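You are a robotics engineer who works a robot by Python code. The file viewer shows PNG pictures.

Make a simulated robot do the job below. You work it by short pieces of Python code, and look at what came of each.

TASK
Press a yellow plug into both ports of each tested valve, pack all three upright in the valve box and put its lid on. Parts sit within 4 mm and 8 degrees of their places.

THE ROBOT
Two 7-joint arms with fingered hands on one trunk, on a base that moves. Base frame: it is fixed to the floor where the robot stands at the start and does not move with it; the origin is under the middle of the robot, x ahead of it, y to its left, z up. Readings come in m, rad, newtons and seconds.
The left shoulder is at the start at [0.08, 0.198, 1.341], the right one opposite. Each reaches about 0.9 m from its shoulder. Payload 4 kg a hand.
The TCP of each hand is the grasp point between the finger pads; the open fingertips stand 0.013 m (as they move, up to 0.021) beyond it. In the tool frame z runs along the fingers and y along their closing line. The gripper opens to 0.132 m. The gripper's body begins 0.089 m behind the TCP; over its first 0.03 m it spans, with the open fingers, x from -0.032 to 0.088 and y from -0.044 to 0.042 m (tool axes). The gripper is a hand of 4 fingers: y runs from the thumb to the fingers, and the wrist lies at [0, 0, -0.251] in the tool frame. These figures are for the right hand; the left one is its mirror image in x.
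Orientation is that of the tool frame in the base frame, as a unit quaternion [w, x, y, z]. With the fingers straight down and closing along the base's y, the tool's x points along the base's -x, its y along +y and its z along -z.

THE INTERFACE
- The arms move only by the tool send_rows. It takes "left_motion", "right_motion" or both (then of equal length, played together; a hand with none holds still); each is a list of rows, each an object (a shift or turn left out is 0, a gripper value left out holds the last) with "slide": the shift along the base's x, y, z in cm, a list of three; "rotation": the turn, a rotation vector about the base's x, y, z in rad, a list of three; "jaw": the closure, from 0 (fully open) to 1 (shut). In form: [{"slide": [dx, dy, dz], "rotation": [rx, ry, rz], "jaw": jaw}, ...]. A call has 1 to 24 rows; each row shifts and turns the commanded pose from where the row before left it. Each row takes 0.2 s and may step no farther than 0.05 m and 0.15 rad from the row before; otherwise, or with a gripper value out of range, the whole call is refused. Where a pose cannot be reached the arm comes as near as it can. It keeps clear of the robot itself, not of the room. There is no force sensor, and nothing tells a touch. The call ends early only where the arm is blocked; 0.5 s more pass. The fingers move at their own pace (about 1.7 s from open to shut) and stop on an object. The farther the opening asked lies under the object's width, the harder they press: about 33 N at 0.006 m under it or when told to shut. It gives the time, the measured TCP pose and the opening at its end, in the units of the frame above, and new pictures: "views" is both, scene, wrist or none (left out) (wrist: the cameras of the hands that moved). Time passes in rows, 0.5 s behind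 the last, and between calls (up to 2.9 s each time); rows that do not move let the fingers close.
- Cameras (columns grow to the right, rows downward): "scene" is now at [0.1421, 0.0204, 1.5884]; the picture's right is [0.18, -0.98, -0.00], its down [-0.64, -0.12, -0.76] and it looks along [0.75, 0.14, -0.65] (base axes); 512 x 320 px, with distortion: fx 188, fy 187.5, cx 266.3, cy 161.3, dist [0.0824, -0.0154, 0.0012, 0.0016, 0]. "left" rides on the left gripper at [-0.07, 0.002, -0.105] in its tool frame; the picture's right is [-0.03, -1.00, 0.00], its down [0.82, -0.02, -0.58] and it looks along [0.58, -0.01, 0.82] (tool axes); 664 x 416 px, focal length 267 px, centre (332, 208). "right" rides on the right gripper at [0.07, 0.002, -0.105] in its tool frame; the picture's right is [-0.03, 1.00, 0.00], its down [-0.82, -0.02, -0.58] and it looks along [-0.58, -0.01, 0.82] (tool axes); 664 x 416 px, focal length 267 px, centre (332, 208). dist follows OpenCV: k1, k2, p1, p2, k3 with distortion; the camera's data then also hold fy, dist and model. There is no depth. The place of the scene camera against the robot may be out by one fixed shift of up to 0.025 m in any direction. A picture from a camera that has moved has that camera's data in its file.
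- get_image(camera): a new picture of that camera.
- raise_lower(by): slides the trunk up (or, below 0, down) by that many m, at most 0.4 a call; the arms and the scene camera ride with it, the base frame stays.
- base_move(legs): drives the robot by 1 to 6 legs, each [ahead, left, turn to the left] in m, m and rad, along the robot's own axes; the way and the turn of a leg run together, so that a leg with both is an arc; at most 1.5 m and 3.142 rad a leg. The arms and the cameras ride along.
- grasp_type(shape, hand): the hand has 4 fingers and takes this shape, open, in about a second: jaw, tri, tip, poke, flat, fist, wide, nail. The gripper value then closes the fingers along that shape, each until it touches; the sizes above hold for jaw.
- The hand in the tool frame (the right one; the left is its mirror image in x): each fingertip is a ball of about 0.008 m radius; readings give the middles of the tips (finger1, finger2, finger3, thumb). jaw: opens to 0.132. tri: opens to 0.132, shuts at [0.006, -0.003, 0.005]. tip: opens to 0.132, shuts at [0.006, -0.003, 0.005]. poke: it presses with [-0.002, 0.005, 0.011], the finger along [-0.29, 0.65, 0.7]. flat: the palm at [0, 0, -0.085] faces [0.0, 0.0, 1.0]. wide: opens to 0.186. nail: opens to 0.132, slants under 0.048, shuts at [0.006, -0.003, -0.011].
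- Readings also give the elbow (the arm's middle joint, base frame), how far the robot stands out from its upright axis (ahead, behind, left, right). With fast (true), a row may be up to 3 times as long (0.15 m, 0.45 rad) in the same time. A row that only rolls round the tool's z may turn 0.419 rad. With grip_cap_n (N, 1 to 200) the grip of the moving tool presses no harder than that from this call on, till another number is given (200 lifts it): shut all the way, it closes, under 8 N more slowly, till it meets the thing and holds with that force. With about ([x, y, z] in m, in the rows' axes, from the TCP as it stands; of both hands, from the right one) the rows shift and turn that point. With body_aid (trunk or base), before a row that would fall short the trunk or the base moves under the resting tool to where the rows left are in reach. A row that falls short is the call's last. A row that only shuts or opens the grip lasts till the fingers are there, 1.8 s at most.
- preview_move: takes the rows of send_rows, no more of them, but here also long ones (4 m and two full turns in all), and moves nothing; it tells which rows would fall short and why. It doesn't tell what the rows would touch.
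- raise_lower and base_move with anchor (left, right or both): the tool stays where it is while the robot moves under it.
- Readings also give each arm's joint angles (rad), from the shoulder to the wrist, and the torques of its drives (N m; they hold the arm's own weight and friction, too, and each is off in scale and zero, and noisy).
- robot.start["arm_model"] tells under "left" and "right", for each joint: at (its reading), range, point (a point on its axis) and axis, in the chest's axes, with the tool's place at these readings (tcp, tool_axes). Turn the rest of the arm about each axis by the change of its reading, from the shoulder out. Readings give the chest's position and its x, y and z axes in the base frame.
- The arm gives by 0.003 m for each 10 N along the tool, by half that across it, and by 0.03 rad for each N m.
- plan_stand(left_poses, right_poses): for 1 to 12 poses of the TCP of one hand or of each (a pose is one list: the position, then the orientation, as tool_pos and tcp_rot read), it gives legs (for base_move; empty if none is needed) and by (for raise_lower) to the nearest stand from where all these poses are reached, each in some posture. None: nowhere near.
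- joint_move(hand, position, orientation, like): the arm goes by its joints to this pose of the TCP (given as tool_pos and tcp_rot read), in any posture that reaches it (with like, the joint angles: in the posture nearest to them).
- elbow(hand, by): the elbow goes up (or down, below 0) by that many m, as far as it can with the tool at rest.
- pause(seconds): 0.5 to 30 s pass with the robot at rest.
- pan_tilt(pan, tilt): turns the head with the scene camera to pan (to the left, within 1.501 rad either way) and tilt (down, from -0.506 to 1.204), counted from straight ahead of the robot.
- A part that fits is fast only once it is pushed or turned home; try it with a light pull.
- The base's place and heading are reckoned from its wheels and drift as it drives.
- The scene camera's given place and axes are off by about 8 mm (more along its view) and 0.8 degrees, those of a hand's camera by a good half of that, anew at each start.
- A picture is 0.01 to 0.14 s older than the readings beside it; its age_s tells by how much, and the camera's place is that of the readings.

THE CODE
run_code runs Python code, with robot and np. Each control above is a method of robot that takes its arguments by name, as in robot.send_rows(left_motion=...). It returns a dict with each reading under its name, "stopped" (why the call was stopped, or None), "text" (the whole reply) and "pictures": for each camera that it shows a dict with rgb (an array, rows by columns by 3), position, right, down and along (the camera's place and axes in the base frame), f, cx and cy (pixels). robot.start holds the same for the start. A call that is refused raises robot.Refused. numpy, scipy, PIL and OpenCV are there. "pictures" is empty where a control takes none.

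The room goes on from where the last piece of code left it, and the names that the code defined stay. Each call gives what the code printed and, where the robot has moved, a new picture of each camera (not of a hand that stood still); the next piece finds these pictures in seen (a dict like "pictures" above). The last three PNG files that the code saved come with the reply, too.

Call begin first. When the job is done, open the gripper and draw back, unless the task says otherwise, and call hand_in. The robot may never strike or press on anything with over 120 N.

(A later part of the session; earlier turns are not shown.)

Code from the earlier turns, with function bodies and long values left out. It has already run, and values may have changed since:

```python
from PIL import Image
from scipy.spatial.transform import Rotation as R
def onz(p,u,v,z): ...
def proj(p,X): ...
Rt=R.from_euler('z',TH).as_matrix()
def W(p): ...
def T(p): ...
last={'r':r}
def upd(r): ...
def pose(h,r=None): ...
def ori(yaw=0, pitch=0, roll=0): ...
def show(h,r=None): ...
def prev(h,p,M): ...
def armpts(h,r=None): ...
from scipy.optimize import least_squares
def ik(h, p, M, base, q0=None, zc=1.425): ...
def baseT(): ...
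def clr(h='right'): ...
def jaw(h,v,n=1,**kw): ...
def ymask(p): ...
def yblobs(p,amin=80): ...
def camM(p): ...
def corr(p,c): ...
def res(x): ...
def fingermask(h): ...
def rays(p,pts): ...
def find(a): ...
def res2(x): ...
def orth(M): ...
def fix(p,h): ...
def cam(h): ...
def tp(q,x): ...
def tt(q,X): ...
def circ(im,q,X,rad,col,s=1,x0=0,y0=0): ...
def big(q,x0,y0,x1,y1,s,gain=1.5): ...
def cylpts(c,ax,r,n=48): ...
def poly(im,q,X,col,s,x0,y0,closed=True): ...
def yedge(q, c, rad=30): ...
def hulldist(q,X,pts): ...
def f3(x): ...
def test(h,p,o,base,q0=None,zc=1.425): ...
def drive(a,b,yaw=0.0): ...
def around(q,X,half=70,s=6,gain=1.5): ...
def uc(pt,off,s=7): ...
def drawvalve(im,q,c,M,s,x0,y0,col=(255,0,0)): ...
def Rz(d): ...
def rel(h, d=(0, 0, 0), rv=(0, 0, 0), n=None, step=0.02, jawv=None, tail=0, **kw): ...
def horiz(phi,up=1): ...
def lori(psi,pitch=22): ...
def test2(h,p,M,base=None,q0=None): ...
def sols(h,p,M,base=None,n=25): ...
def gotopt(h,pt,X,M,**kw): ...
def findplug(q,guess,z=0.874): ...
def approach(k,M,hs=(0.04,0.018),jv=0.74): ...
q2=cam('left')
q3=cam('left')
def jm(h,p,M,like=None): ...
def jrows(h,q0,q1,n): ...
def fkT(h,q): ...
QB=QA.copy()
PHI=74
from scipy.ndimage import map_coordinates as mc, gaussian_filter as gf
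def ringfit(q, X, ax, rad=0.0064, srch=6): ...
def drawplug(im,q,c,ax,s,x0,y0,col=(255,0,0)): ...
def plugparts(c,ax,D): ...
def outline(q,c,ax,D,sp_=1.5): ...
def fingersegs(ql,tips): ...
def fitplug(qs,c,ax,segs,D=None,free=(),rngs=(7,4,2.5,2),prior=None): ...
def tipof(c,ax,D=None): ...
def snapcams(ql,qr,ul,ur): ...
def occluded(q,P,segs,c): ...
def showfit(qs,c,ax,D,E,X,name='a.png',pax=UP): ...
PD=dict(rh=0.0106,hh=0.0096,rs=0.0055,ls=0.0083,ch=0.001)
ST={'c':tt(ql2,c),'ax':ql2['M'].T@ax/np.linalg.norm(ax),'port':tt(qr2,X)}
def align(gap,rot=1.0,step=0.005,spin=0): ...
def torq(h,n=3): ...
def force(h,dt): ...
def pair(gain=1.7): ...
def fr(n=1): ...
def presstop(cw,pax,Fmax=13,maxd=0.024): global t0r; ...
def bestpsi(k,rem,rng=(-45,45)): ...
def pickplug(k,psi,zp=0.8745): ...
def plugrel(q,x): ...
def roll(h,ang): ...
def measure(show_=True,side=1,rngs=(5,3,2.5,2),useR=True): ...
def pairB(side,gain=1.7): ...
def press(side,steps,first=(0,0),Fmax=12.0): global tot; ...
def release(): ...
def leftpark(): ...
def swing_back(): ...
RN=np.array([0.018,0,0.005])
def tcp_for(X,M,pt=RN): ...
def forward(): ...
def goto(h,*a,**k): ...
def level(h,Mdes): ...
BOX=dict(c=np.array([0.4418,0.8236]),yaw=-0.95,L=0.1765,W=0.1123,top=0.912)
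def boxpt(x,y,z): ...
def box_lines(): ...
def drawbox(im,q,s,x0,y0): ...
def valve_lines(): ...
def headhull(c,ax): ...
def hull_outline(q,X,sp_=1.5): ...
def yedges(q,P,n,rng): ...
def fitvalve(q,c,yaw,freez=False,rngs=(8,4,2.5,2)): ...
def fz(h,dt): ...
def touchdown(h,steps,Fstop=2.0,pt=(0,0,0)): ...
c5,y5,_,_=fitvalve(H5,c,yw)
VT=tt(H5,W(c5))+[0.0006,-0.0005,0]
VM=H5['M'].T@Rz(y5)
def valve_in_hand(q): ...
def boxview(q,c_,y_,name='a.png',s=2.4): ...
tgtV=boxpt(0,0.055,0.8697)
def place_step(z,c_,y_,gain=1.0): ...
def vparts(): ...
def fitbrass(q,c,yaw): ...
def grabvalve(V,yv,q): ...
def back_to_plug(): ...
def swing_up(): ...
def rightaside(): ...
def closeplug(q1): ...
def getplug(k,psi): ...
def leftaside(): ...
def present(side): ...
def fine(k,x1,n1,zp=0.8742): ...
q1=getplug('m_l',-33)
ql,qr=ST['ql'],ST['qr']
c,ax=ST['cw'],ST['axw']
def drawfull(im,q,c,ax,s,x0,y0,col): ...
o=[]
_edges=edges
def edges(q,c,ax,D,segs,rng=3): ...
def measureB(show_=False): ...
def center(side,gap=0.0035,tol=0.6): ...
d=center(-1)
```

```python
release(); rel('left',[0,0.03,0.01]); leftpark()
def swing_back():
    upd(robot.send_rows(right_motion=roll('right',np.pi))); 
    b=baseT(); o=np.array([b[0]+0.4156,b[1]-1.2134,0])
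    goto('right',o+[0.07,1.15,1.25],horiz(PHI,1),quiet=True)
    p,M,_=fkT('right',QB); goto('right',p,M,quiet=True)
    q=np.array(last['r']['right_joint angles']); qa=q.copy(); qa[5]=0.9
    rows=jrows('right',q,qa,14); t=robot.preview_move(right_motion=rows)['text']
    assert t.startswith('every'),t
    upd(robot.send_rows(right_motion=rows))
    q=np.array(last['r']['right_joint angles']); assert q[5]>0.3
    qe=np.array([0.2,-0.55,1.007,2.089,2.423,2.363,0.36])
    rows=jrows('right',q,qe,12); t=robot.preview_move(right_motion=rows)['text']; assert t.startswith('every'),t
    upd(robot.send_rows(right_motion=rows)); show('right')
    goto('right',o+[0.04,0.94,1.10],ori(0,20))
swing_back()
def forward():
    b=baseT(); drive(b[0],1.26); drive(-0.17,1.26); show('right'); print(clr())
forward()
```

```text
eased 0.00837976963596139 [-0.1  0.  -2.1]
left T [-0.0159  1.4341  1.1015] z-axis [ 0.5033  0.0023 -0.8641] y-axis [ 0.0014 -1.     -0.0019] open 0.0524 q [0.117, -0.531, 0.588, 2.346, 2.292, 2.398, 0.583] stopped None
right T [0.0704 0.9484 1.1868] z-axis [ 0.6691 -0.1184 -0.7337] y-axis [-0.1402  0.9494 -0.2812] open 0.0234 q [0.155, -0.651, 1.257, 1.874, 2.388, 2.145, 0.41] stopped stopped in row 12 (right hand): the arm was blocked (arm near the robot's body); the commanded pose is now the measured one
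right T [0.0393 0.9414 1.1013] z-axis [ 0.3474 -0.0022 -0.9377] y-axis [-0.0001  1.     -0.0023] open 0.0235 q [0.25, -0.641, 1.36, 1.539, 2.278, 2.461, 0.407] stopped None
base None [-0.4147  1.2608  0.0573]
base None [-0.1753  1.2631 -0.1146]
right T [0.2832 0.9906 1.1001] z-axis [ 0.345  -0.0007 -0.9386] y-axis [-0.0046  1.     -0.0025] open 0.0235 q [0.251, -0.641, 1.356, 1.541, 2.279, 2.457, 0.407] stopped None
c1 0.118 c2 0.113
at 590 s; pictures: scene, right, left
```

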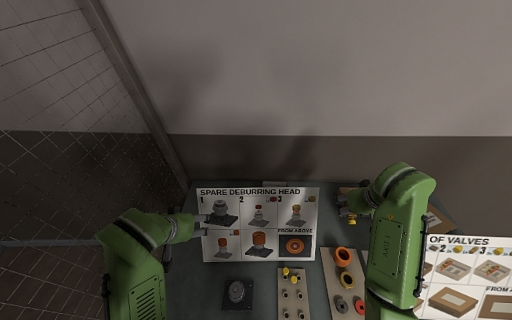

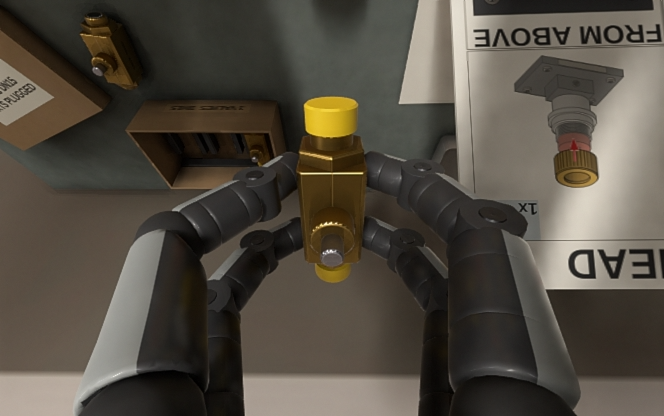

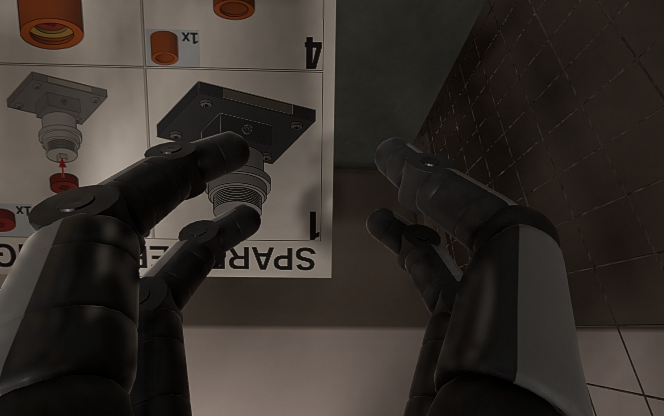

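```python
def stage(zax):
    goto('right',[0.30,0.97,1.03],ori(0,5),quiet=True)
    goto('right',[0.32,0.945,0.92],ori(0,0),step=0.02,quiet=True); print(clr())
    rv,p=level('right',ori(0,0)); rel('right',np.array([0.32,0.942,0.8667+zax+0.007])-p,rv,step=0.01,tail=1); print(clr())
    ok=touchdown('right',[0.003,0.002,0.0015,0.0015,0.0015,0.0015,0.0015],2.5); assert ok
    jaw('right',0.6,4); V=T(tp(cam('right'),[0,0,zax])); V[2]=0.8667
    rel('right',[0,0,0.06],step=0.015); return V
VS=stage(0.0047); print(VS)
BOX0=dict(BOX); VL0=np.array([0.44215,0.8785,0.8707]); YL0=-1.26
def relocbox():
    est=[]; qs=[]
    goto('right',[0.38,0.90,1.0],ori(0,0),jaw=0.3,quiet=True)
    for p,o in [([0.455,0.885,0.985],(0,-5,0)),([0.44,0.875,0.99],(-45,0,-6)),([0.44,0.885,0.985],(-90,0,-5))]:
        goto('right',p,ori(*o),quiet=True); q=cam('right'); qs.append(q)
        g=est[-1][:3] if est else VL0
        c_,y_,hl,e=fitvalve(q,g,YL0,rngs=(10,6,4,2.5,2)); print(c_,y_,hl,e); est.append(np.r_[c_,y_])
    m=np.mean(est,0); dy=m[3]-YL0
    BOX['yaw']=BOX0['yaw']+dy; BOX['c']=m[:2]+R.from_euler('z',dy,degrees=True).apply(np.r_[BOX0['c']-VL0[:2],0])[:2]; print(BOX)
    o=[]
    for q in (qs[0],qs[2]):
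        im,x0,y0=around(q,W(boxpt(0,0,0.89)),160,2.2,1.9); drawbox(im,q,2.2,x0,y0); o.append(im)
    Image.fromarray(np.hstack(o)).save('a.png')
relocbox()
```

```text
c1 0.095 c2 0.131
c1 0.080 c2 0.138
0.003 0.14 [0.1 0.1 0. ] [0.3188 0.9424 0.8746]
0.005 -0.05 [-0.3  0.1  0.3] [0.3179 0.9428 0.8724]
0.0065 2.53 [ 0.5 -0.8  1.7] [0.318  0.9433 0.8726]
[0.3178 0.9438 0.8667]
[0.4435 0.8794 0.8707] -1.3656359694038203 0.04183120827654252 0.18961462493402337
[0.4429 0.8812 0.8707] -1.1670570639140296 0.041874444331267635 0.09049660738864418
[0.4415 0.8809 0.8707] -1.05737157826857 0.043291979870004174 0.12032578347023559
{'c': array([0.4423, 0.8256]), 'yaw': np.float64(-0.8866882038621398), 'L': 0.1765, 'W': 0.1123, 'top': 0.912}
at 611 s; pictures: scene, right, a.png
```

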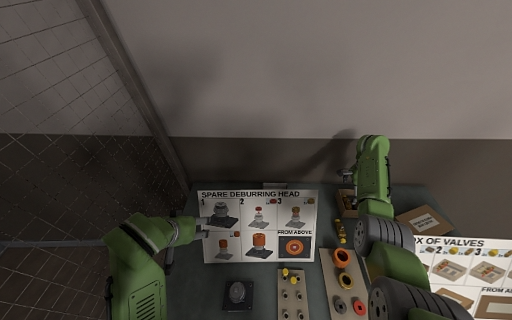

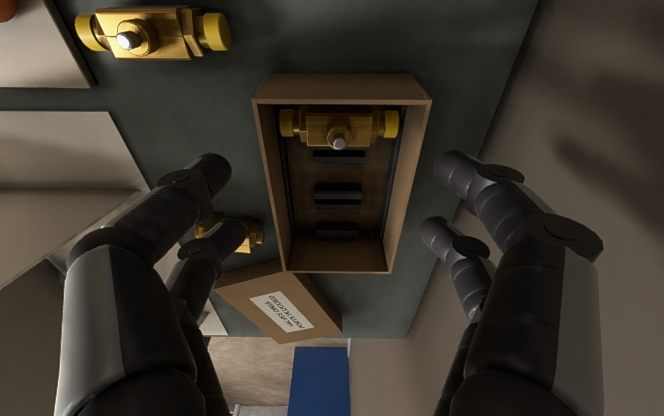

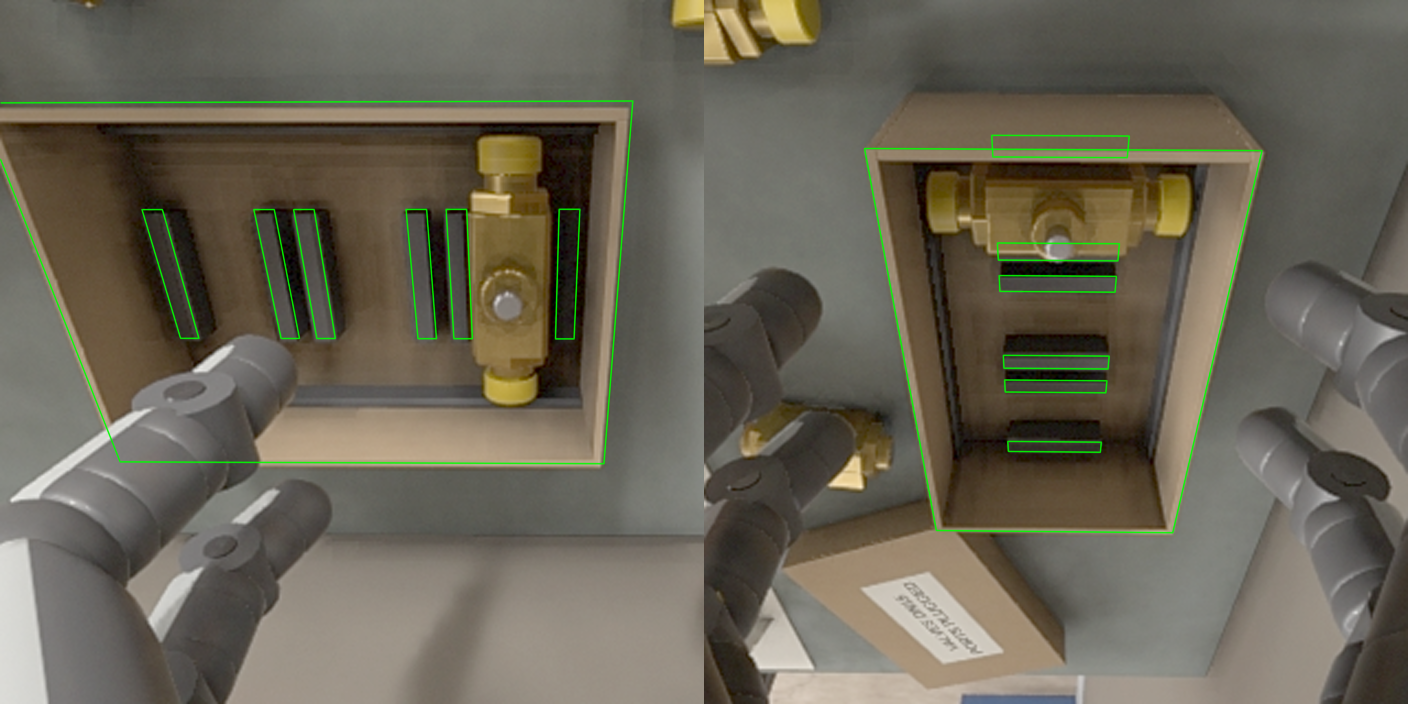

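```python
def regrip(VS,yaw0=-90,tilt=-12):
    global VT,VM,y5
    Mg=ori(yaw0,0,tilt)
    gotopt('right',RN,VS+[0,0,0.085],Mg,jaw=0.72,quiet=True); q=cam('right'); c,yw,hl,e=fitvalve(q,VS,0,rngs=(10,6,4,2.5,2)); print(c,yw,hl,e)
    gotopt('right',RN,c+[0,0,0.052],ori(yaw0+yw,0,tilt),jaw=0.79,quiet=True); print(clr())
    for z in (0.904,0.8985):
        q=cam('right'); c,yw,hl,e=fitvalve(q,c,yw); n=T(tp(q,RN)); print(c,yw,hl,e,n)
        rv,_=level('right',ori(yaw0+yw,0,tilt)); rel('right',(np.r_[c[:2],z]-n)*[0.85,0.85,1],rv*0.7,step=0.005,tail=1)
    for it in range(3):
        q=cam('right'); c,yw,hl,e=fitvalve(q,c,yw); n=T(tp(q,RN)); d=(c-n)[:2]; print('off',d*1000,n[2],hl)
        if np.linalg.norm(d)<0.0011: break
        rel('right',np.r_[d*0.7,0],tail=1)
    ok=touchdown('right',[max(n[2]-0.896,0.001),0.0015,0.0012,0.001,0.001,0.001,0.001],1.2,RN); assert ok
    rel('right',[0,0,0.0003],tail=1)
    jaw('right',1.0,10,grip_cap_n=20); print(last['r']['right_fingertips'])
    H5=cam('right'); c5,y5,hl,e=fitvalve(H5,c,yw); VT=tt(H5,W(c5)); VM=H5['M'].T@Rz(y5); print('VT',VT,y5,hl)
    rel('right',[0,0,0.009],step=0.003,tail=2); H6=cam('right'); valve_in_hand(H6)
    Image.fromarray(np.vstack([big(q,210,80,450,210,3,1.7) for q in (H5,H6)])).save('a.png')
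goto('right',[0.38,0.90,1.0],ori(-90,0,-12),quiet=True)
regrip(VS)
```

```text
[0.3187 0.9429 0.8667] -0.30840638807798904 0.04235509533025214 0.1550719828472893
c1 0.114 c2 0.112
[0.3172 0.9432 0.8667] -0.36631933003588935 0.042493403046194415 0.16801635792242564 [0.3187 0.9429 0.9211]
[0.3186 0.943  0.8667] -0.31731578331128163 0.042476258018603746 0.16993355328065718 [0.3188 0.9427 0.9022]
off [0.227 0.326] 0.8991148308553725 0.0425131683845047
0.0031 0.05 [-0.3  0.3  0.4] [0.3184 0.9435 0.8959]
0.0046 -0.04 [-0.2  0.1  0.1] [0.3179 0.9426 0.8934]
0.0058 2.46 [ 0.1 -0.6  2.2] [0.3183 0.9434 0.8928]
[[0.0181, 0.0147, 0.0055], [-0.0174, 0.0075, 0.0056], [-0.0176, -0.0041, 0.0054], [0.0174, -0.0142, 0.0046]]
VT [0.0247 0.0004 0.0301] -0.2528325486717058 0.04250552785371274
valve [0.32   0.9447 0.8765] yaw 0.2 shift mm [-0.0523  0.3129 -0.0002] 0.47 half 0.0424 0.22
at 628 s; pictures: scene, right, a.png
```

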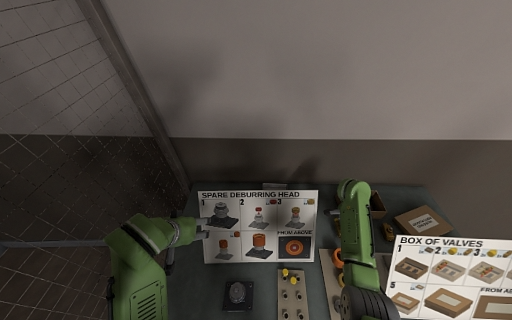

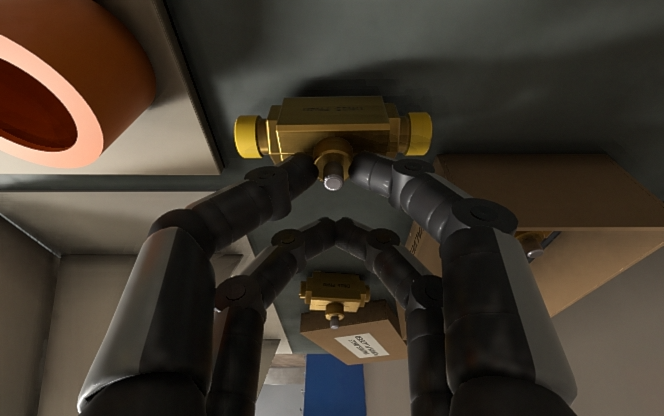

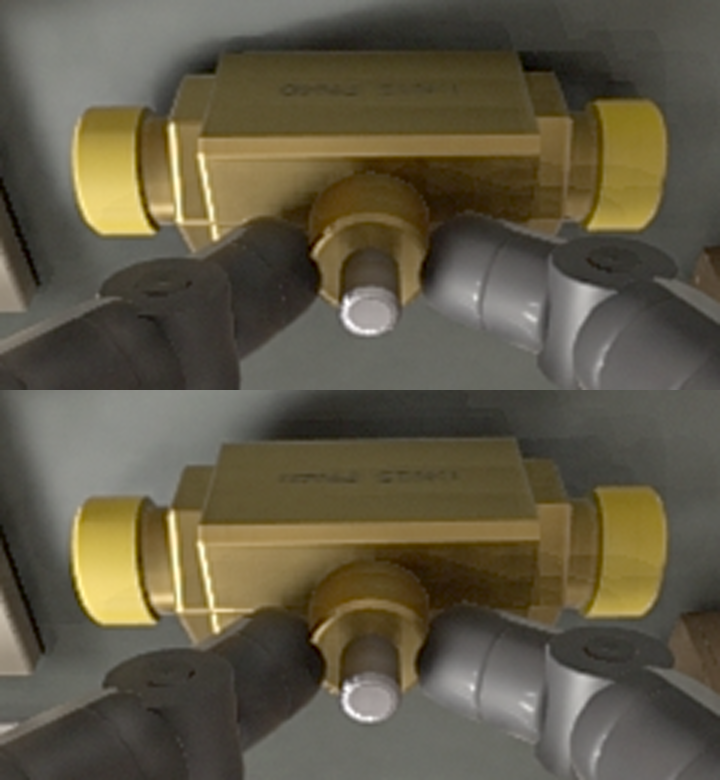

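```python
def carry(cy,yaw0=-90,tilt=-12):
    global tgtV
    rel('right',[0,0,0.07],step=0.012)
    tgtV=boxpt(0,cy,0.8707)
    gotopt('right',VT,tgtV+[0,0,0.075],ori(yaw0+BOX['yaw'],0,tilt),step=0.015,quiet=True); print(clr())
    q=cam('right'); c_,y_=valve_in_hand(q)
    q,c_,y_=place_step(0.933,c_,y_,0.7)
    q,c_,y_=place_step(0.906,c_,y_,0.7)
    q,c_,y_=place_step(0.891,c_,y_,0.6)
    for it in range(2):
        if np.linalg.norm((tgtV-c_)[:2])>0.0013: q,c_,y_=place_step(c_[2],c_,y_,0.6)
    boxview(q,c_,y_); return c_
c_=carry(0)
```

```text
c1 0.102 c2 0.193
valve [0.4405 0.8248 0.9464] yaw -0.42 shift mm [-0.2123  1.0132 -0.0002] 0.9 half 0.0422 0.25
valve [0.4438 0.8263 0.9347] yaw -1.07 shift mm [-0.1053  1.0776 -0.0002] 0.7 half 0.0422 0.21
  to target mm [ -1.4881  -0.706  -64.0454] c1 0.099 c2 0.189
valve [0.4447 0.825  0.9018] yaw -0.96 shift mm [-0.0568  1.0661 -0.0001] 0.8 half 0.0422 0.18
  to target mm [ -2.4011   0.5805 -31.1305] c1 0.092 c2 0.183
valve [0.4441 0.8262 0.8935] yaw -0.86 shift mm [ 0.1747  1.057  -0.0001] 0.89 half 0.042 0.15
  to target mm [ -1.7879  -0.6511 -22.8407] c1 0.089 c2 0.181
valve [0.4415 0.8249 0.8929] yaw -0.86 shift mm [ 0.1373  1.1057 -0.    ] 0.88 half 0.042 0.1
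  to target mm [  0.8858   0.6718 -22.173 ] c1 0.086 c2 0.182
at 637 s; pictures: scene, right, a.png
```

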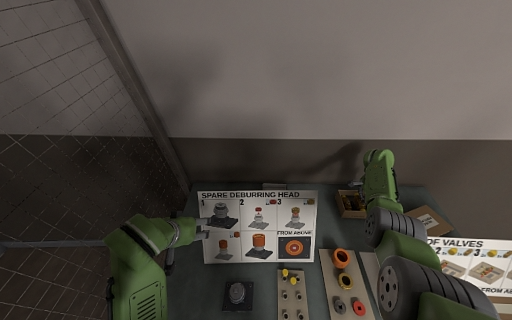

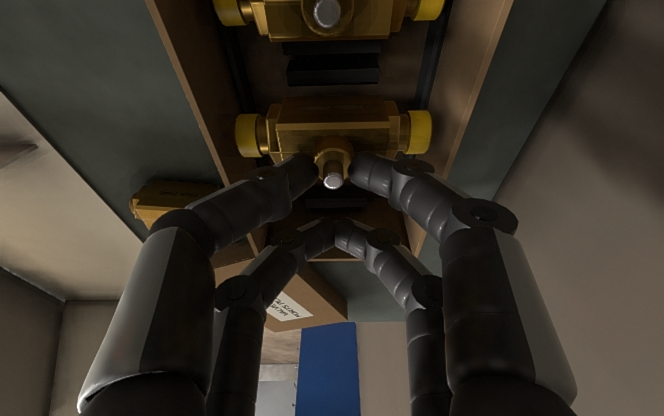

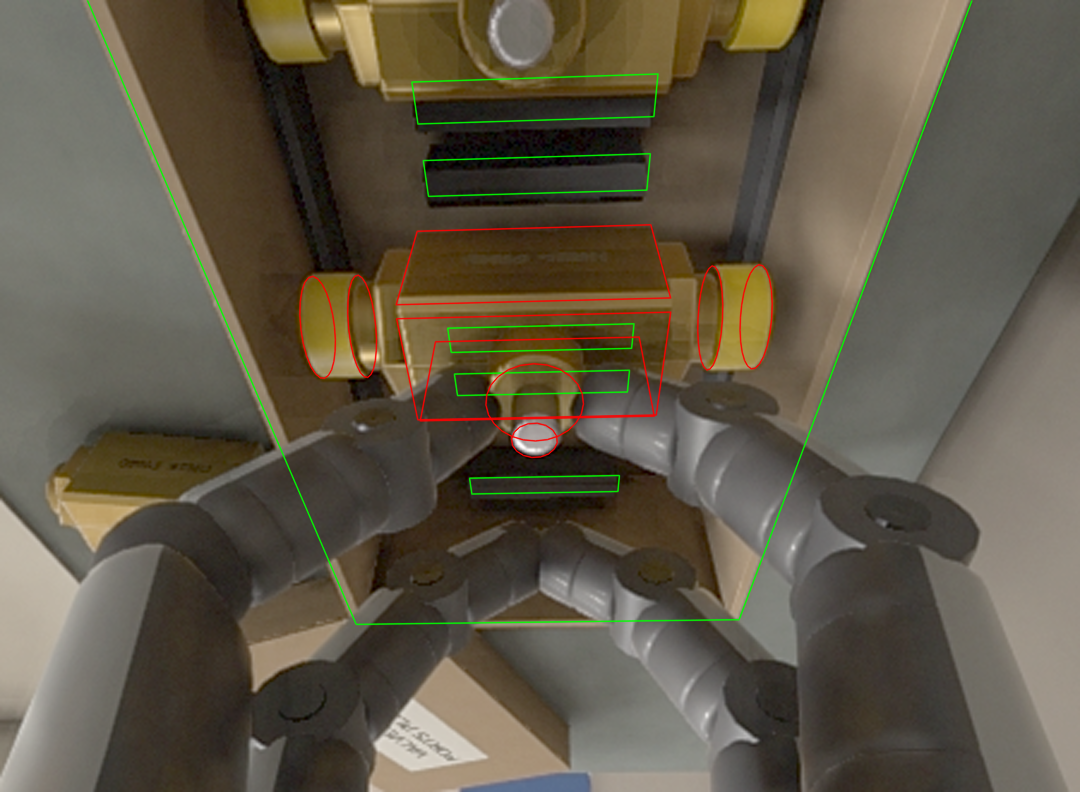

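```python
ok=touchdown('right',[0.005,0.005,0.004,0.003,0.002,0.0015,0.0015,0.0015,0.0015,0.0015],4.0,VT)
q=cam('right'); c_,y_=valve_in_hand(q); print('  to target mm',(tgtV-c_)*1000,clr())
```

```text
0.005 0.11 [-0.   0.   0.1] [0.4416 0.8246 0.889 ]
0.01 -0.11 [-0.1 -0.1 -0.1] [0.4406 0.8249 0.8865]
0.014 0.08 [0.  0.  0.1] [0.4417 0.8232 0.8811]
0.017 0.06 [ 0.2 -0.1 -0.1] [0.4406 0.8251 0.8777]
0.019 0.07 [ 0.2  0.  -0.1] [0.4409 0.8255 0.8749]
0.0205 0.03 [ 0.3 -0.1 -0.2] [0.4414 0.8244 0.8743]
0.022 0.01 [ 0.4 -0.2 -0.4] [0.4406 0.8246 0.8741]
0.0235 0.12 [ 0.2  0.  -0. ] [0.441  0.8245 0.8727]
0.025 1.11 [ 0.4 -0.4  0.6] [0.4424 0.8245 0.8707]
0.0265 5.23 [ 1.3 -1.   3.8] [0.4421 0.8244 0.8703]
valve [0.4431 0.8255 0.8703] yaw -1.25 shift mm [ 1.0694  1.1059 -0.    ] 0.37 half 0.0415 0.07
  to target mm [-0.7935  0.0583  0.436 ] c1 0.086 c2 0.180
at 659 s; pictures: scene, right
```

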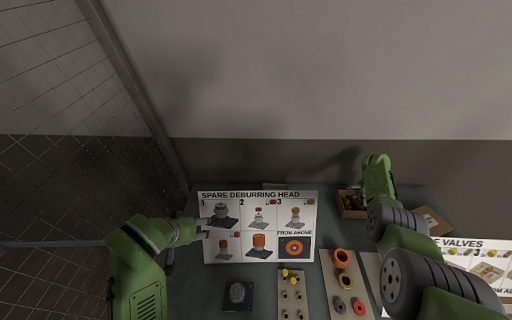

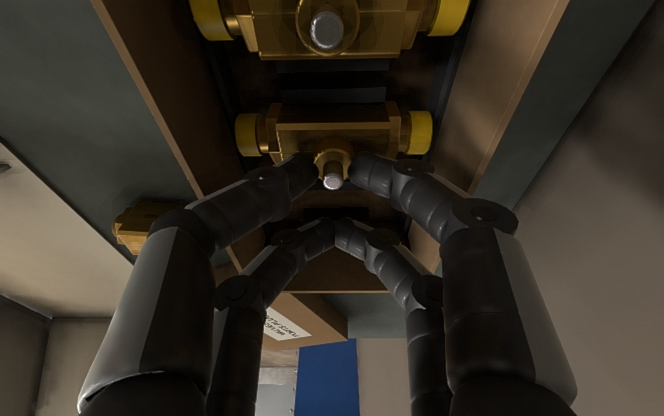

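```python
rel('right',[0,0,0.0005],tail=1); jaw('right',0.82,5)
rel('right',[0,0,0.05],step=0.008,tail=1)
goto('right',[0.445,0.85,0.99],ori(-45,0,-6),jaw=0.3,quiet=True); J1=cam('right')
goto('right',[0.45,0.85,1.0],ori(0,-5),quiet=True); J2=cam('right'); print(clr())
for q in (J1,J2):
    for cy in (0.055,0):
        t_=boxpt(0,cy,0.8707); c_,y_,hl,e=fitvalve(q,t_,BOX['yaw'],rngs=(4,2.5,2)); print(cy,round(y_,2),round(hl,4),round(e,2),(c_-t_)*1000)
im,x0,y0=around(J2,W(boxpt(0,0,0.89)),150,2.6,1.9); drawbox(im,J2,2.6,x0,y0); Image.fromarray(im).save('a.png')
for base in [tuple(baseT()),(-0.2,1.29,0)]:
    for tl in (-30,-40,-50):
        test('right',tcp_for((0.32,0.7495,0.893),ori(-90,0,tl)).round(3),(-90,0,tl),np.round(base,3))
```

```text
c1 0.150 c2 0.215
0.055 -1.28 0.0419 0.08 [-0.716  -1.1883  0.    ]
0 -1.7 0.0421 0.14 [-0.5495 -0.0678  0.    ]
0.055 -1.36 0.0416 0.16 [-0.2229 -2.1223 -0.    ]
0 -1.56 0.0418 0.16 [ 0.0164 -0.6542 -0.    ]
right [-0.175  1.263 -0.115] [0.32  0.736 0.906] (-90, 0, -30) [0.45 0.26 0.25 1.14 2.15 1.71 2.18] 0.0 0.0 c1 0.025 c2 0.207
right [-0.175  1.263 -0.115] [0.32  0.739 0.908] (-90, 0, -40) [0.37 0.23 0.21 1.17 2.   1.63 2.34] 0.0 0.0 c1 0.056 c2 0.176
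right [-0.175  1.263 -0.115] [0.32  0.742 0.91 ] (-90, 0, -50) [0.3  0.22 0.17 1.14 1.82 1.56 2.51] 0.0 0.0 c1 0.088 c2 0.151
right [-0.2   1.29  0.  ] [0.32  0.736 0.906] (-90, 0, -30) [0.48 0.41 0.2  0.98 2.19 1.62 2.23] 0.0 0.0 c1 0.027 c2 0.205
right [-0.2   1.29  0.  ] [0.32  0.739 0.908] (-90, 0, -40) [0.41 0.37 0.17 1.01 2.03 1.54 2.38] 0.0 0.0 c1 0.057 c2 0.175
right [-0.2   1.29  0.  ] [0.32  0.742 0.91 ] (-90, 0, -50) [0.34 0.36 0.12 1.   1.85 1.48 2.56] 0.0 0.0 c1 0.089 c2 0.150
at 668 s; pictures: scene, right, a.png
```

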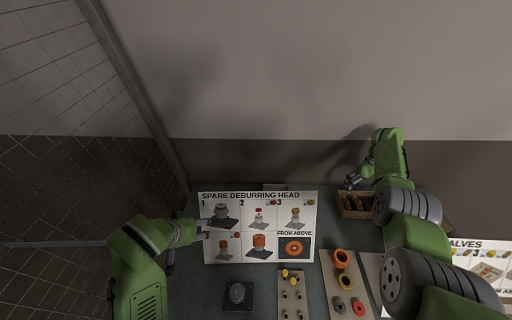

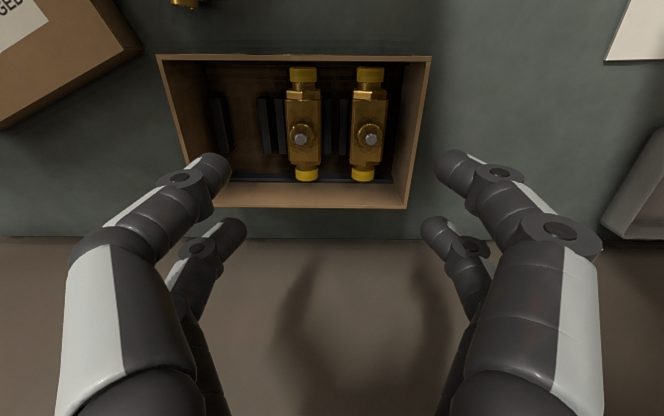

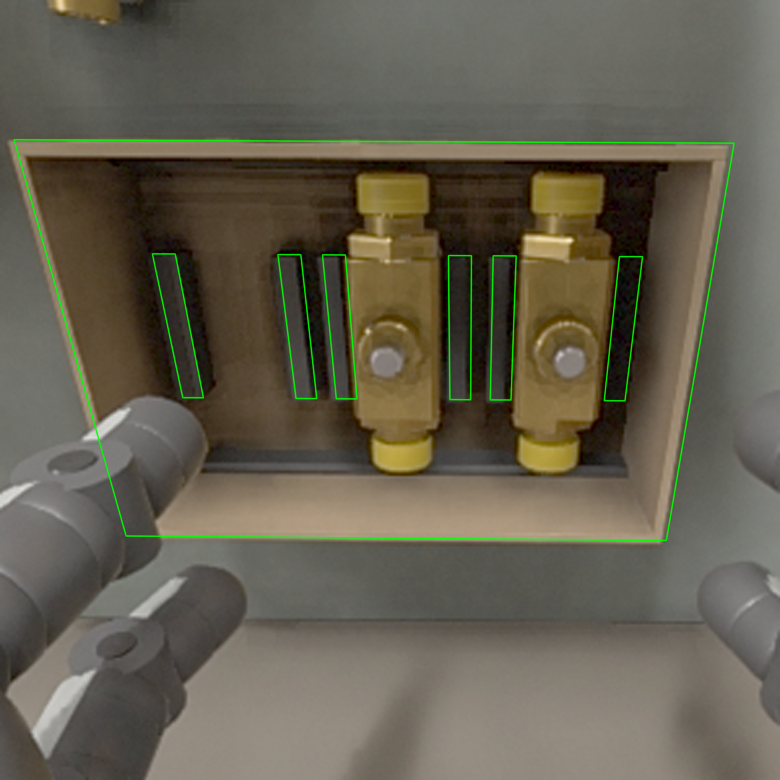

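```python
def rectd(x,A,u,v):
    s=np.clip((x-A)@u/(u@u),0,1); t=np.clip((x-A)@v/(v@v),0,1); return np.linalg.norm(x-A-s*u-t*v)
def trid(x,b,a0,a1,top):   # gusset in plane b
    pts=[np.array([a0+(a1-a0)*s*(1-t)+(top[0]-a0)*t,b,0.853+(top[1]-0.853)*t]) for s in np.linspace(0,1,6) for t in np.linspace(0,1,10)]
    return min(np.linalg.norm(x-p) for p in pts)
def obst(x):
    d={'card1':rectd(x,np.array([0.052,0.47,0.855]),np.array([0,0.42,0]),np.array([0.158,0,0.265])),
       'card2':rectd(x,np.array([0.205,1.066,0.853]),np.array([0,0.42,0]),np.array([0.152,0,0.265])),
       'g1':trid(x,0.80,0.06,0.24,(0.17,1.05)),'g2':trid(x,1.15,0.21,0.39,(0.32,1.05)),
       'box':np.linalg.norm(np.maximum(np.abs(x-[0.442,0.825,0.88])-[0.058,0.09,0.032],0)),
       'cup':np.linalg.norm(np.maximum(np.abs(x-[0.2,0.975,0.88])-[0.024,0.024,0.035],0)),'table':x[2]-0.85,'wall':0.58-x[0]}
    return d
def handsph(p,M,g=0.02,sx=1):
    S=[]; Mt=Rt.T@M
    for x in (-0.018,0.018):
        for sg in (-1,1):
            for y,z,r_ in ((g+0.012,-0.018,0.011),(g+0.023,-0.05,0.014),(0.03,-0.09,0.018)): S.append(('fing',p+Mt@[x,sg*y,z],r_))
    S+= [('palm',p+Mt@[0,0,-0.12],0.047),('palm',p+Mt@[0,0,-0.17],0.042),('cam',p+Mt@[sx*0.07,0,-0.108],0.026)]
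    return S
def clearance(p,M,P=None,h='right'):
    S=handsph(np.array(p),M,sx=1 if h=='right' else -1)
    if P is not None:
        S+=[('wrist',P[5],0.052),('elbow',P[3],0.068)]+[('fore',P[4]*(1-t)+P[5]*t,0.043) for t in np.linspace(0,1,7)]
    best={}
    for n,x,r_ in S:
        for k,d in obst(x).items():
            if k not in best or d-r_<best[k][0]: best[k]=(d-r_,n)
    return ' '.join('%s:%s %.0f'%(k,v[1],v[0]*1000) for k,v in sorted(best.items(),key=lambda kv:kv[1][0])[:4])
RF=np.array([-0.018,0,0.005])
def slant(head,tilt): return Rt@R.from_euler('z',head,degrees=True).as_matrix()@Rt.T@ori(90,0,-tilt)
qq=np.array([0.3,0.2,0.2,1.1,1.8,1.5,-0.6])
for X,hd in [((0.32,0.7495,0.893),0),((0.32,0.7495,0.893),8),((0.32,0.7495,0.93),8),((0.32,0.80,0.91),10),((0.32,0.84,0.91),30),((0.32,0.89,0.91),55),((0.32,0.95,0.91),80),((0.32,0.95,0.893),80)]:
    M=slant(hd,52); p=tcp_for(X,M,RF); qq,e1,e2,P=ik('right',p,M,baseT(),qq); print(X,hd,qq.round(2),round(e1,3),round(e2,3),P[5].round(2),clearance(p,M,P))
p,M=pose('right'); print('ref staging',clearance([0.32,0.94,0.873],ori(0,0),ik('right',[0.32,0.94,0.873],ori(0,0),baseT())[3]))
```

```text
(0.32, 0.7495, 0.893) 0 [ 0.29  0.2   0.2   1.1   1.79  1.55 -0.59] 0.0 0.0 [0.32 0.94 1.06] box:fing 12 card1:fore 44 table:fing 46 g1:fing 47
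(0.32, 0.7495, 0.893) 8 [ 0.31  0.11  0.23  1.2   1.87  1.42 -0.67] 0.0 0.0 [0.29 0.94 1.06] box:fing 17 card1:fore 39 g1:fing 43 table:fing 46
(0.32, 0.7495, 0.93) 8 [ 0.31  0.06  0.3   1.29  1.87  1.51 -0.8 ] 0.0 0.0 [0.29 0.94 1.1 ] card1:fore 32 box:fing 36 g1:fing 54 table:fing 83
(0.32, 0.8, 0.91) 10 [ 0.2   0.01  0.29  1.31  1.82  1.55 -0.72] 0.0 0.0 [0.29 0.99 1.08] box:fing 27 card2:wrist 37 g1:fing 55 table:fing 63
(0.32, 0.84, 0.91) 30 [ 0.18 -0.2   0.31  1.52  2.04  1.27 -0.89] 0.0 0.0 [0.22 1.01 1.08] box:fing 36 cup:palm 60 g1:fing 62 card1:palm 62
(0.32, 0.89, 0.91) 55 [ 0.25 -0.39  0.33  1.69  2.49  0.93 -1.3 ] 0.0 0.0 [0.16 1.   1.08] cup:palm 43 card1:palm 46 box:fing 48 table:fing 63
(0.32, 0.95, 0.91) 80 [ 0.23 -0.19 -0.21  2.07  2.84  0.91 -1.81] 0.006 0.087 [0.14 1.01 1.09] cup:palm 40 card1:palm 46 card2:fing 56 table:fing 63
(0.32, 0.95, 0.893) 80 [ 0.22 -0.18 -0.21  2.01  2.84  0.84 -1.76] 0.007 0.092 [0.14 1.01 1.07] cup:palm 23 table:fing 46 card1:palm 50 card2:fing 56
ref staging table:fing 30 box:fing 33 card1:fore 38 cup:cam 46
at 668 s; pictures: none, as the robot has not moved
```

```python
from scipy.spatial.transform import Slerp
def pathcheck(p1,M1,n=5,h='right'):
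    p0,M0=pose(h); p0=T(p0); sl=Slerp([0,1],R.from_matrix([M0,M1])); qq=np.array(last['r'][h+'_joint angles']); worst=99; txt=''
    zc=last['r']['chest position'][2]
    for t in np.linspace(0,1,n+1)[1:]:
        p=p0*(1-t)+np.array(p1)*t; M=sl(t).as_matrix(); qq,e1,e2,P=ik(h,p,M,baseT(),qq,zc); c=clearance(p,M,P,h); v=float(c.split()[1])
        if v<worst: worst=v; txt=c
    return worst,txt
def safe(p,M,minc=15,**kw):
    w,txt=pathcheck(p,M); t=prev('right',p,M)
    assert w>=minc and t.startswith('every'),(w,txt,t[:200])
    goto('right',p,M,quiet=True,**kw); pp,MM=pose('right'); print(T(pp),'min',txt,'| now',clearance(T(pp),MM,armpts('right')))
safe([0.37,0.92,1.03],ori(50,0,-12),jaw=0.72)
M=slant(22,52); safe(tcp_for((0.32,0.83,0.975),M,RF),M,step=0.02)
M=slant(10,52); safe(tcp_for((0.32,0.775,0.94),M,RF),M,step=0.015)
N1=cam('right'); V1,y1=fitbrass(N1,np.array([0.319,0.748,0.8667]),5); print(V1,y1)
im,x0,y0=around(N1,W(V1),100,4); drawvalve(im,N1,W(V1),Rz(y1),4,x0,y0); Image.fromarray(im).save('a.png')
```

```text
[0.368  0.9205 1.0292] min wall:wrist 73 box:fing 97 card1:fore 98 card2:fore 152 | now card2:fing 77 card1:cam 90 box:fing 125 wall:fing 153
[0.3252 0.8229 0.992 ] min card1:palm 46 card2:wrist 72 box:fing 76 g1:fing 78 | now card1:palm 47 card2:wrist 71 box:fing 75 g1:fing 80
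[0.3222 0.7683 0.9578] min box:fing 44 card1:fore 48 g1:fing 56 card2:wrist 66 | now box:fing 44 card1:fore 49 g1:fing 58 card2:wrist 66
[0.3195 0.7479 0.8667] -8.176519209194476
at 675 s; pictures: scene, right, a.png
```

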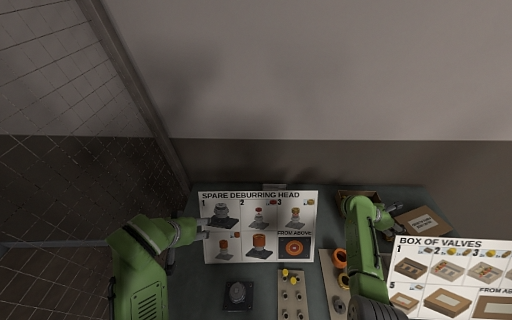

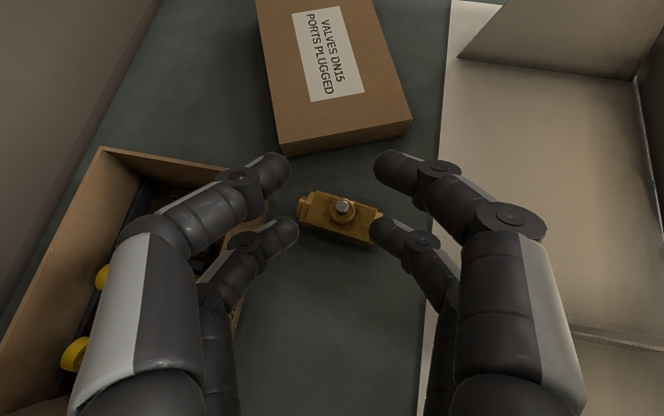

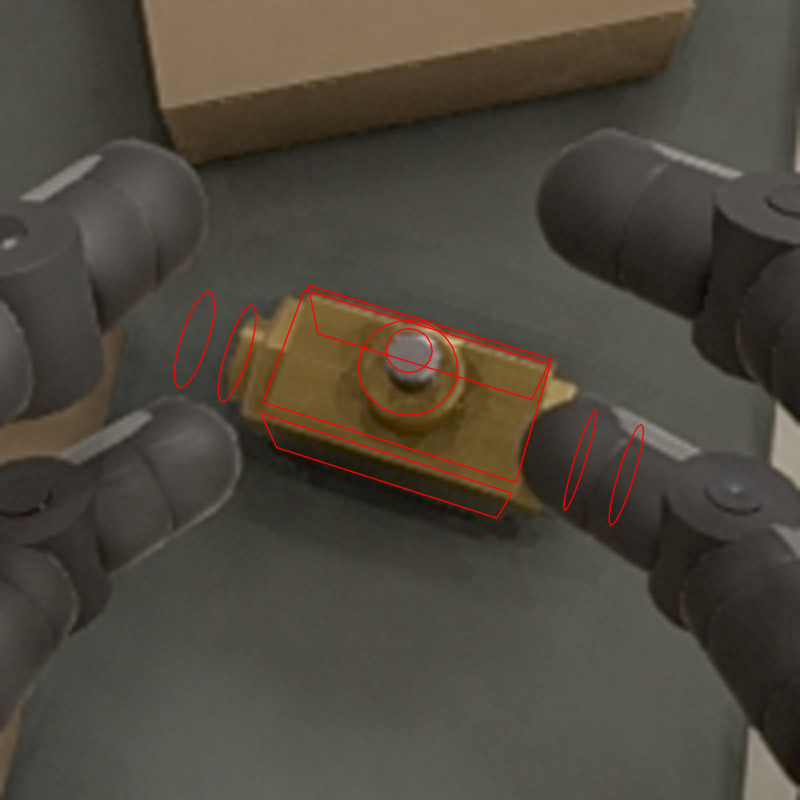

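```python
def findstem(q,V,z=0.9040):
    u=proj(q,W([V[0],V[1],z])); rad=0.0045*q['f']/np.linalg.norm(W([V[0],V[1],z])-q['position'])
    rgb=q['rgb'].astype(float); g=gf(np.clip(rgb[...,2]-0.25*rgb[...,0],0,70),0.6); n=int(rad*2.6)+2; x0=int(u[0])-n; y0=int(u[1])-n
    yy,xx=np.mgrid[y0:y0+2*n+1,x0:x0+2*n+1]; w=g[y0:y0+2*n+1,x0:x0+2*n+1]
    f=lambda c:-(w*(np.clip(rad-np.hypot(xx-c[0],yy-c[1])+0.5,0,1)-0.6*np.clip(1.5-np.abs(np.hypot(xx-c[0],yy-c[1])-rad-1.5),0,1))).sum()
    c=min(((f([u[0]+i,u[1]+j]),u[0]+i,u[1]+j) for i in np.arange(-7,7.1,0.25) for j in np.arange(-7,7.1,0.25)))[1:]
    return np.r_[T(onz(q,*c,z))[:2],0.8667],np.array(c)
V1,u=findstem(N1,V1); print(V1)
M1=slant(5,52)
safe(tcp_for(np.r_[V1[:2],0.918],M1,RF),M1,step=0.01,jaw=0.76)
for z in (0.905,0.899):
    q=cam('right'); V1,u=findstem(q,V1); n=T(tp(q,RF)); print(V1,n)
    rel('right',(np.r_[V1[:2],z]-n)*[0.85,0.85,1],step=0.005,tail=1)
q=cam('right'); V1,u=findstem(q,V1); n=T(tp(q,RF)); print(V1,n); pp,MM=pose('right'); print(clearance(T(pp),MM,armpts('right')))
im,x0,y0=around(q,W(V1+[0,0,0.02]),100,4); drawvalve(im,q,W(V1),Rz(y1),4,x0,y0); Image.fromarray(im).save('a.png')
```

```text
[0.3185 0.7486 0.8667]
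[0.3197 0.7415 0.9354] min box:fing 30 card1:fore 34 g1:fing 51 table:fing 71 | now box:fing 29 card1:fore 34 g1:fing 52 table:fing 71
[0.318  0.7501 0.8667] [0.3162 0.7493 0.9195]
[0.318  0.7491 0.8667] [0.3179 0.7487 0.9043]
[0.3185 0.749  0.8667] [0.3183 0.7479 0.8979]
box:fing 18 card1:fore 37 g1:fing 46 table:fing 52
at 679 s; pictures: scene, right, a.png
```

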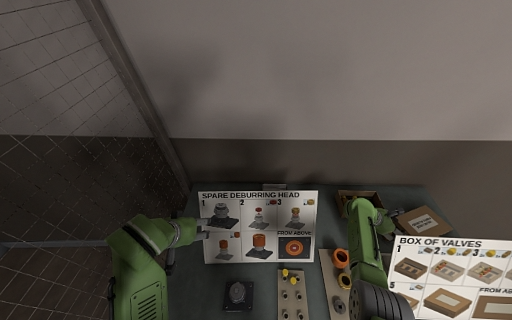

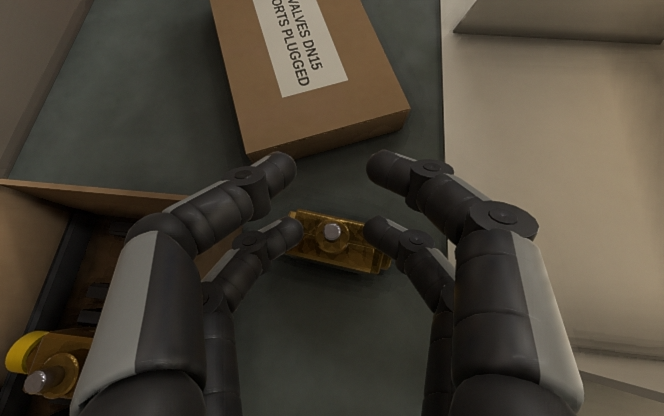

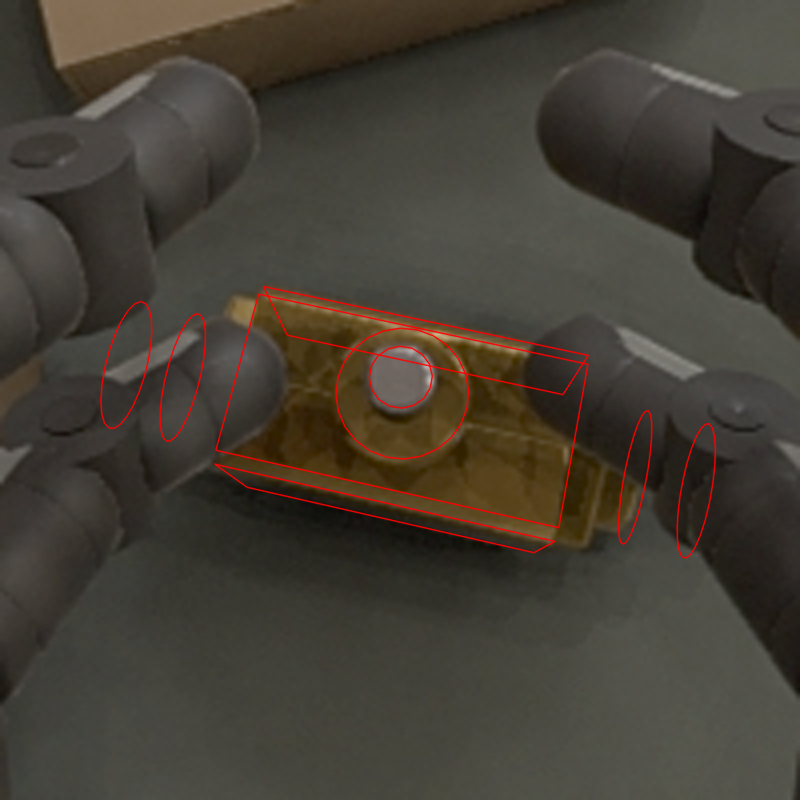

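```python
rel('right',[0,0.001,0],tail=1)
ok=touchdown('right',[0.002,0.0015,0.0012,0.001,0.001,0.001,0.001],1.2,RF); assert ok
rel('right',[0,0,0.0003],tail=1)
q0_=cam('right'); print(findstem(q0_,V1)[0],T(tp(q0_,RF)))
jaw('right',1.0,10,grip_cap_n=20); print(last['r']['right_fingertips'])
H5=cam('right'); t0=torq('right',2)
rel('right',[0,0,0.008],step=0.003,tail=2); H6=cam('right'); print(fz('right',torq('right',2)-t0),last['r']['right_fingertips'])
Image.fromarray(np.hstack([big(q,255,165,405,295,3,2.0) for q in (q0_,H5,H6)])).save('a.png')
```

```text
0.002 0.02 [ 0.6 -0.3 -0.5] [0.3178 0.7495 0.8962]
0.0035 0.02 [ 0.2 -0.1 -0.2] [0.3175 0.7494 0.8955]
0.0047 -0.03 [ 0.1  0.  -0.1] [0.3182 0.7506 0.894 ]
0.0057 -0.03 [ 0.2 -0.3 -0.3] [0.3171 0.7501 0.8936]
0.0067 0.19 [ 0.4 -0.4 -0.2] [0.318  0.7496 0.8926]
0.0077 2.27 [ 0.1 -0.4  2.1] [0.318  0.7493 0.8923]
[0.319  0.7486 0.8667] [0.318  0.7493 0.8923]
[[0.018, 0.0067, 0.004], [-0.0177, 0.0127, 0.0047], [-0.0183, -0.0146, 0.0044], [0.0183, -0.0028, 0.0035]]
-5.948614494262709 [[0.018, 0.0067, 0.004], [-0.0177, 0.0127, 0.0047], [-0.0183, -0.0146, 0.0044], [0.0183, -0.0028, 0.0035]]
at 697 s; pictures: scene, right, a.png
```

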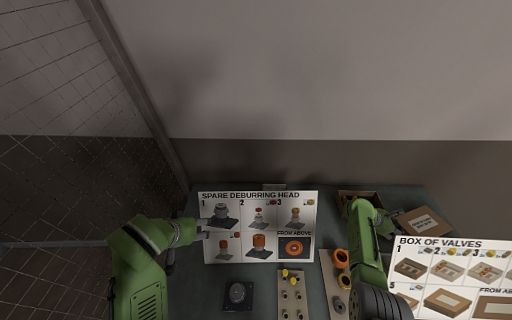

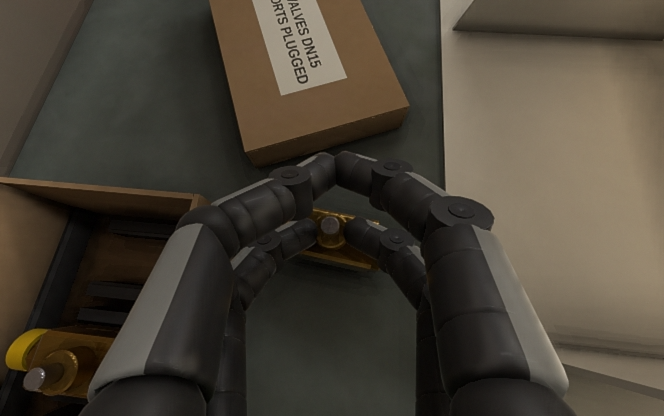

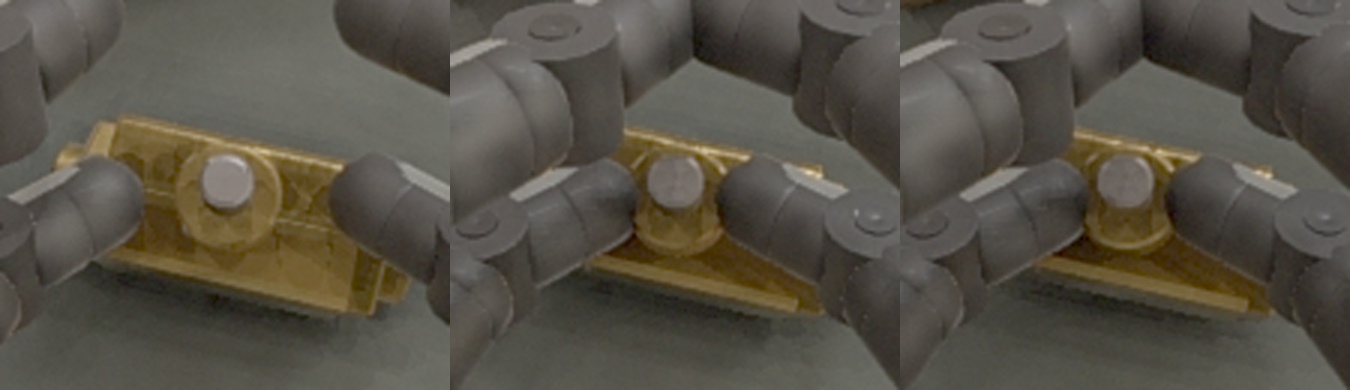

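```python
for X,hd in [((0.318,0.765,0.912),6),((0.318,0.805,0.912),13),((0.32,0.845,0.912),30),((0.322,0.89,0.912),48),((0.325,0.94,0.912),58)]:
    M=slant(hd,52); safe(tcp_for(X,M,RF),M,step=0.012,rstep=0.07)
q=cam('right'); n=T(tp(q,RF)); rel('right',[0,0,0.899-n[2]],step=0.004,tail=1)
ok=touchdown('right',[0.003,0.002,0.0015,0.0015,0.0015,0.0015,0.0015],3.0,RF); assert ok
q1=cam('right'); V1=T(tp(q1,RF)); V1[2]=0.8667
jaw('right',0.76,5); q2=cam('right'); rel('right',[0,0,0.035],step=0.007,tail=1); q3=cam('right')
Image.fromarray(np.hstack([big(q,255,165,405,295,3,2.0) for q in (q1,q2,q3)])).save('a.png'); print(V1)
```

```text
[0.3205 0.7601 0.9297] min box:fing 21 card1:fore 40 g1:fing 43 table:fing 53 | now box:fing 26 card1:fore 47 g1:fing 49 card2:wrist 63
[0.3196 0.7972 0.9302] min box:fing 27 g1:fing 48 card1:fore 53 card2:wrist 56 | now box:fing 31 card2:wrist 40 g1:fing 54 table:fing 66
[0.3231 0.8384 0.9287] min box:fing 32 card2:wrist 42 g1:fing 56 table:fing 66 | now box:fing 37 cup:palm 59 card2:wrist 62 card1:palm 64
[0.3283 0.8871 0.9304] min box:fing 38 cup:palm 56 card1:palm 63 table:fing 65 | now box:fing 46 cup:palm 48 card1:palm 63 table:fing 66
STOPPED stopped in row 2 (right hand): the arm was blocked; the commanded pose is now the measured one
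Traceback (most recent call last):
  File "code109", line 3, in <module>
    M=slant(hd,52); safe(tcp_for(X,M,RF),M,step=0.012,rstep=0.07)
                    ~~~~^^^^^^^^^^^^^^^^^^^^^^^^^^^^^^^^^^^^^^^^^
  File "code106", line 13, in safe
    goto('right',p,M,quiet=True,**kw); pp,MM=pose('right'); print(T(pp),'min',txt,'| now',clearance(T(pp),MM,armpts('right')))
    ~~~~^^^^^^^^^^^^^^^^^^^^^^^^^^^^^
  File "code71", line 5, in goto
    if r['stopped']: raise RuntimeError(r['stopped'])
                     ^^^^^^^^^^^^^^^^^^^^^^^^^^^^^^^^
RuntimeError: stopped in row 2 (right hand): the arm was blocked; the commanded pose is now the measured one
at 704 s; pictures: scene, right
```

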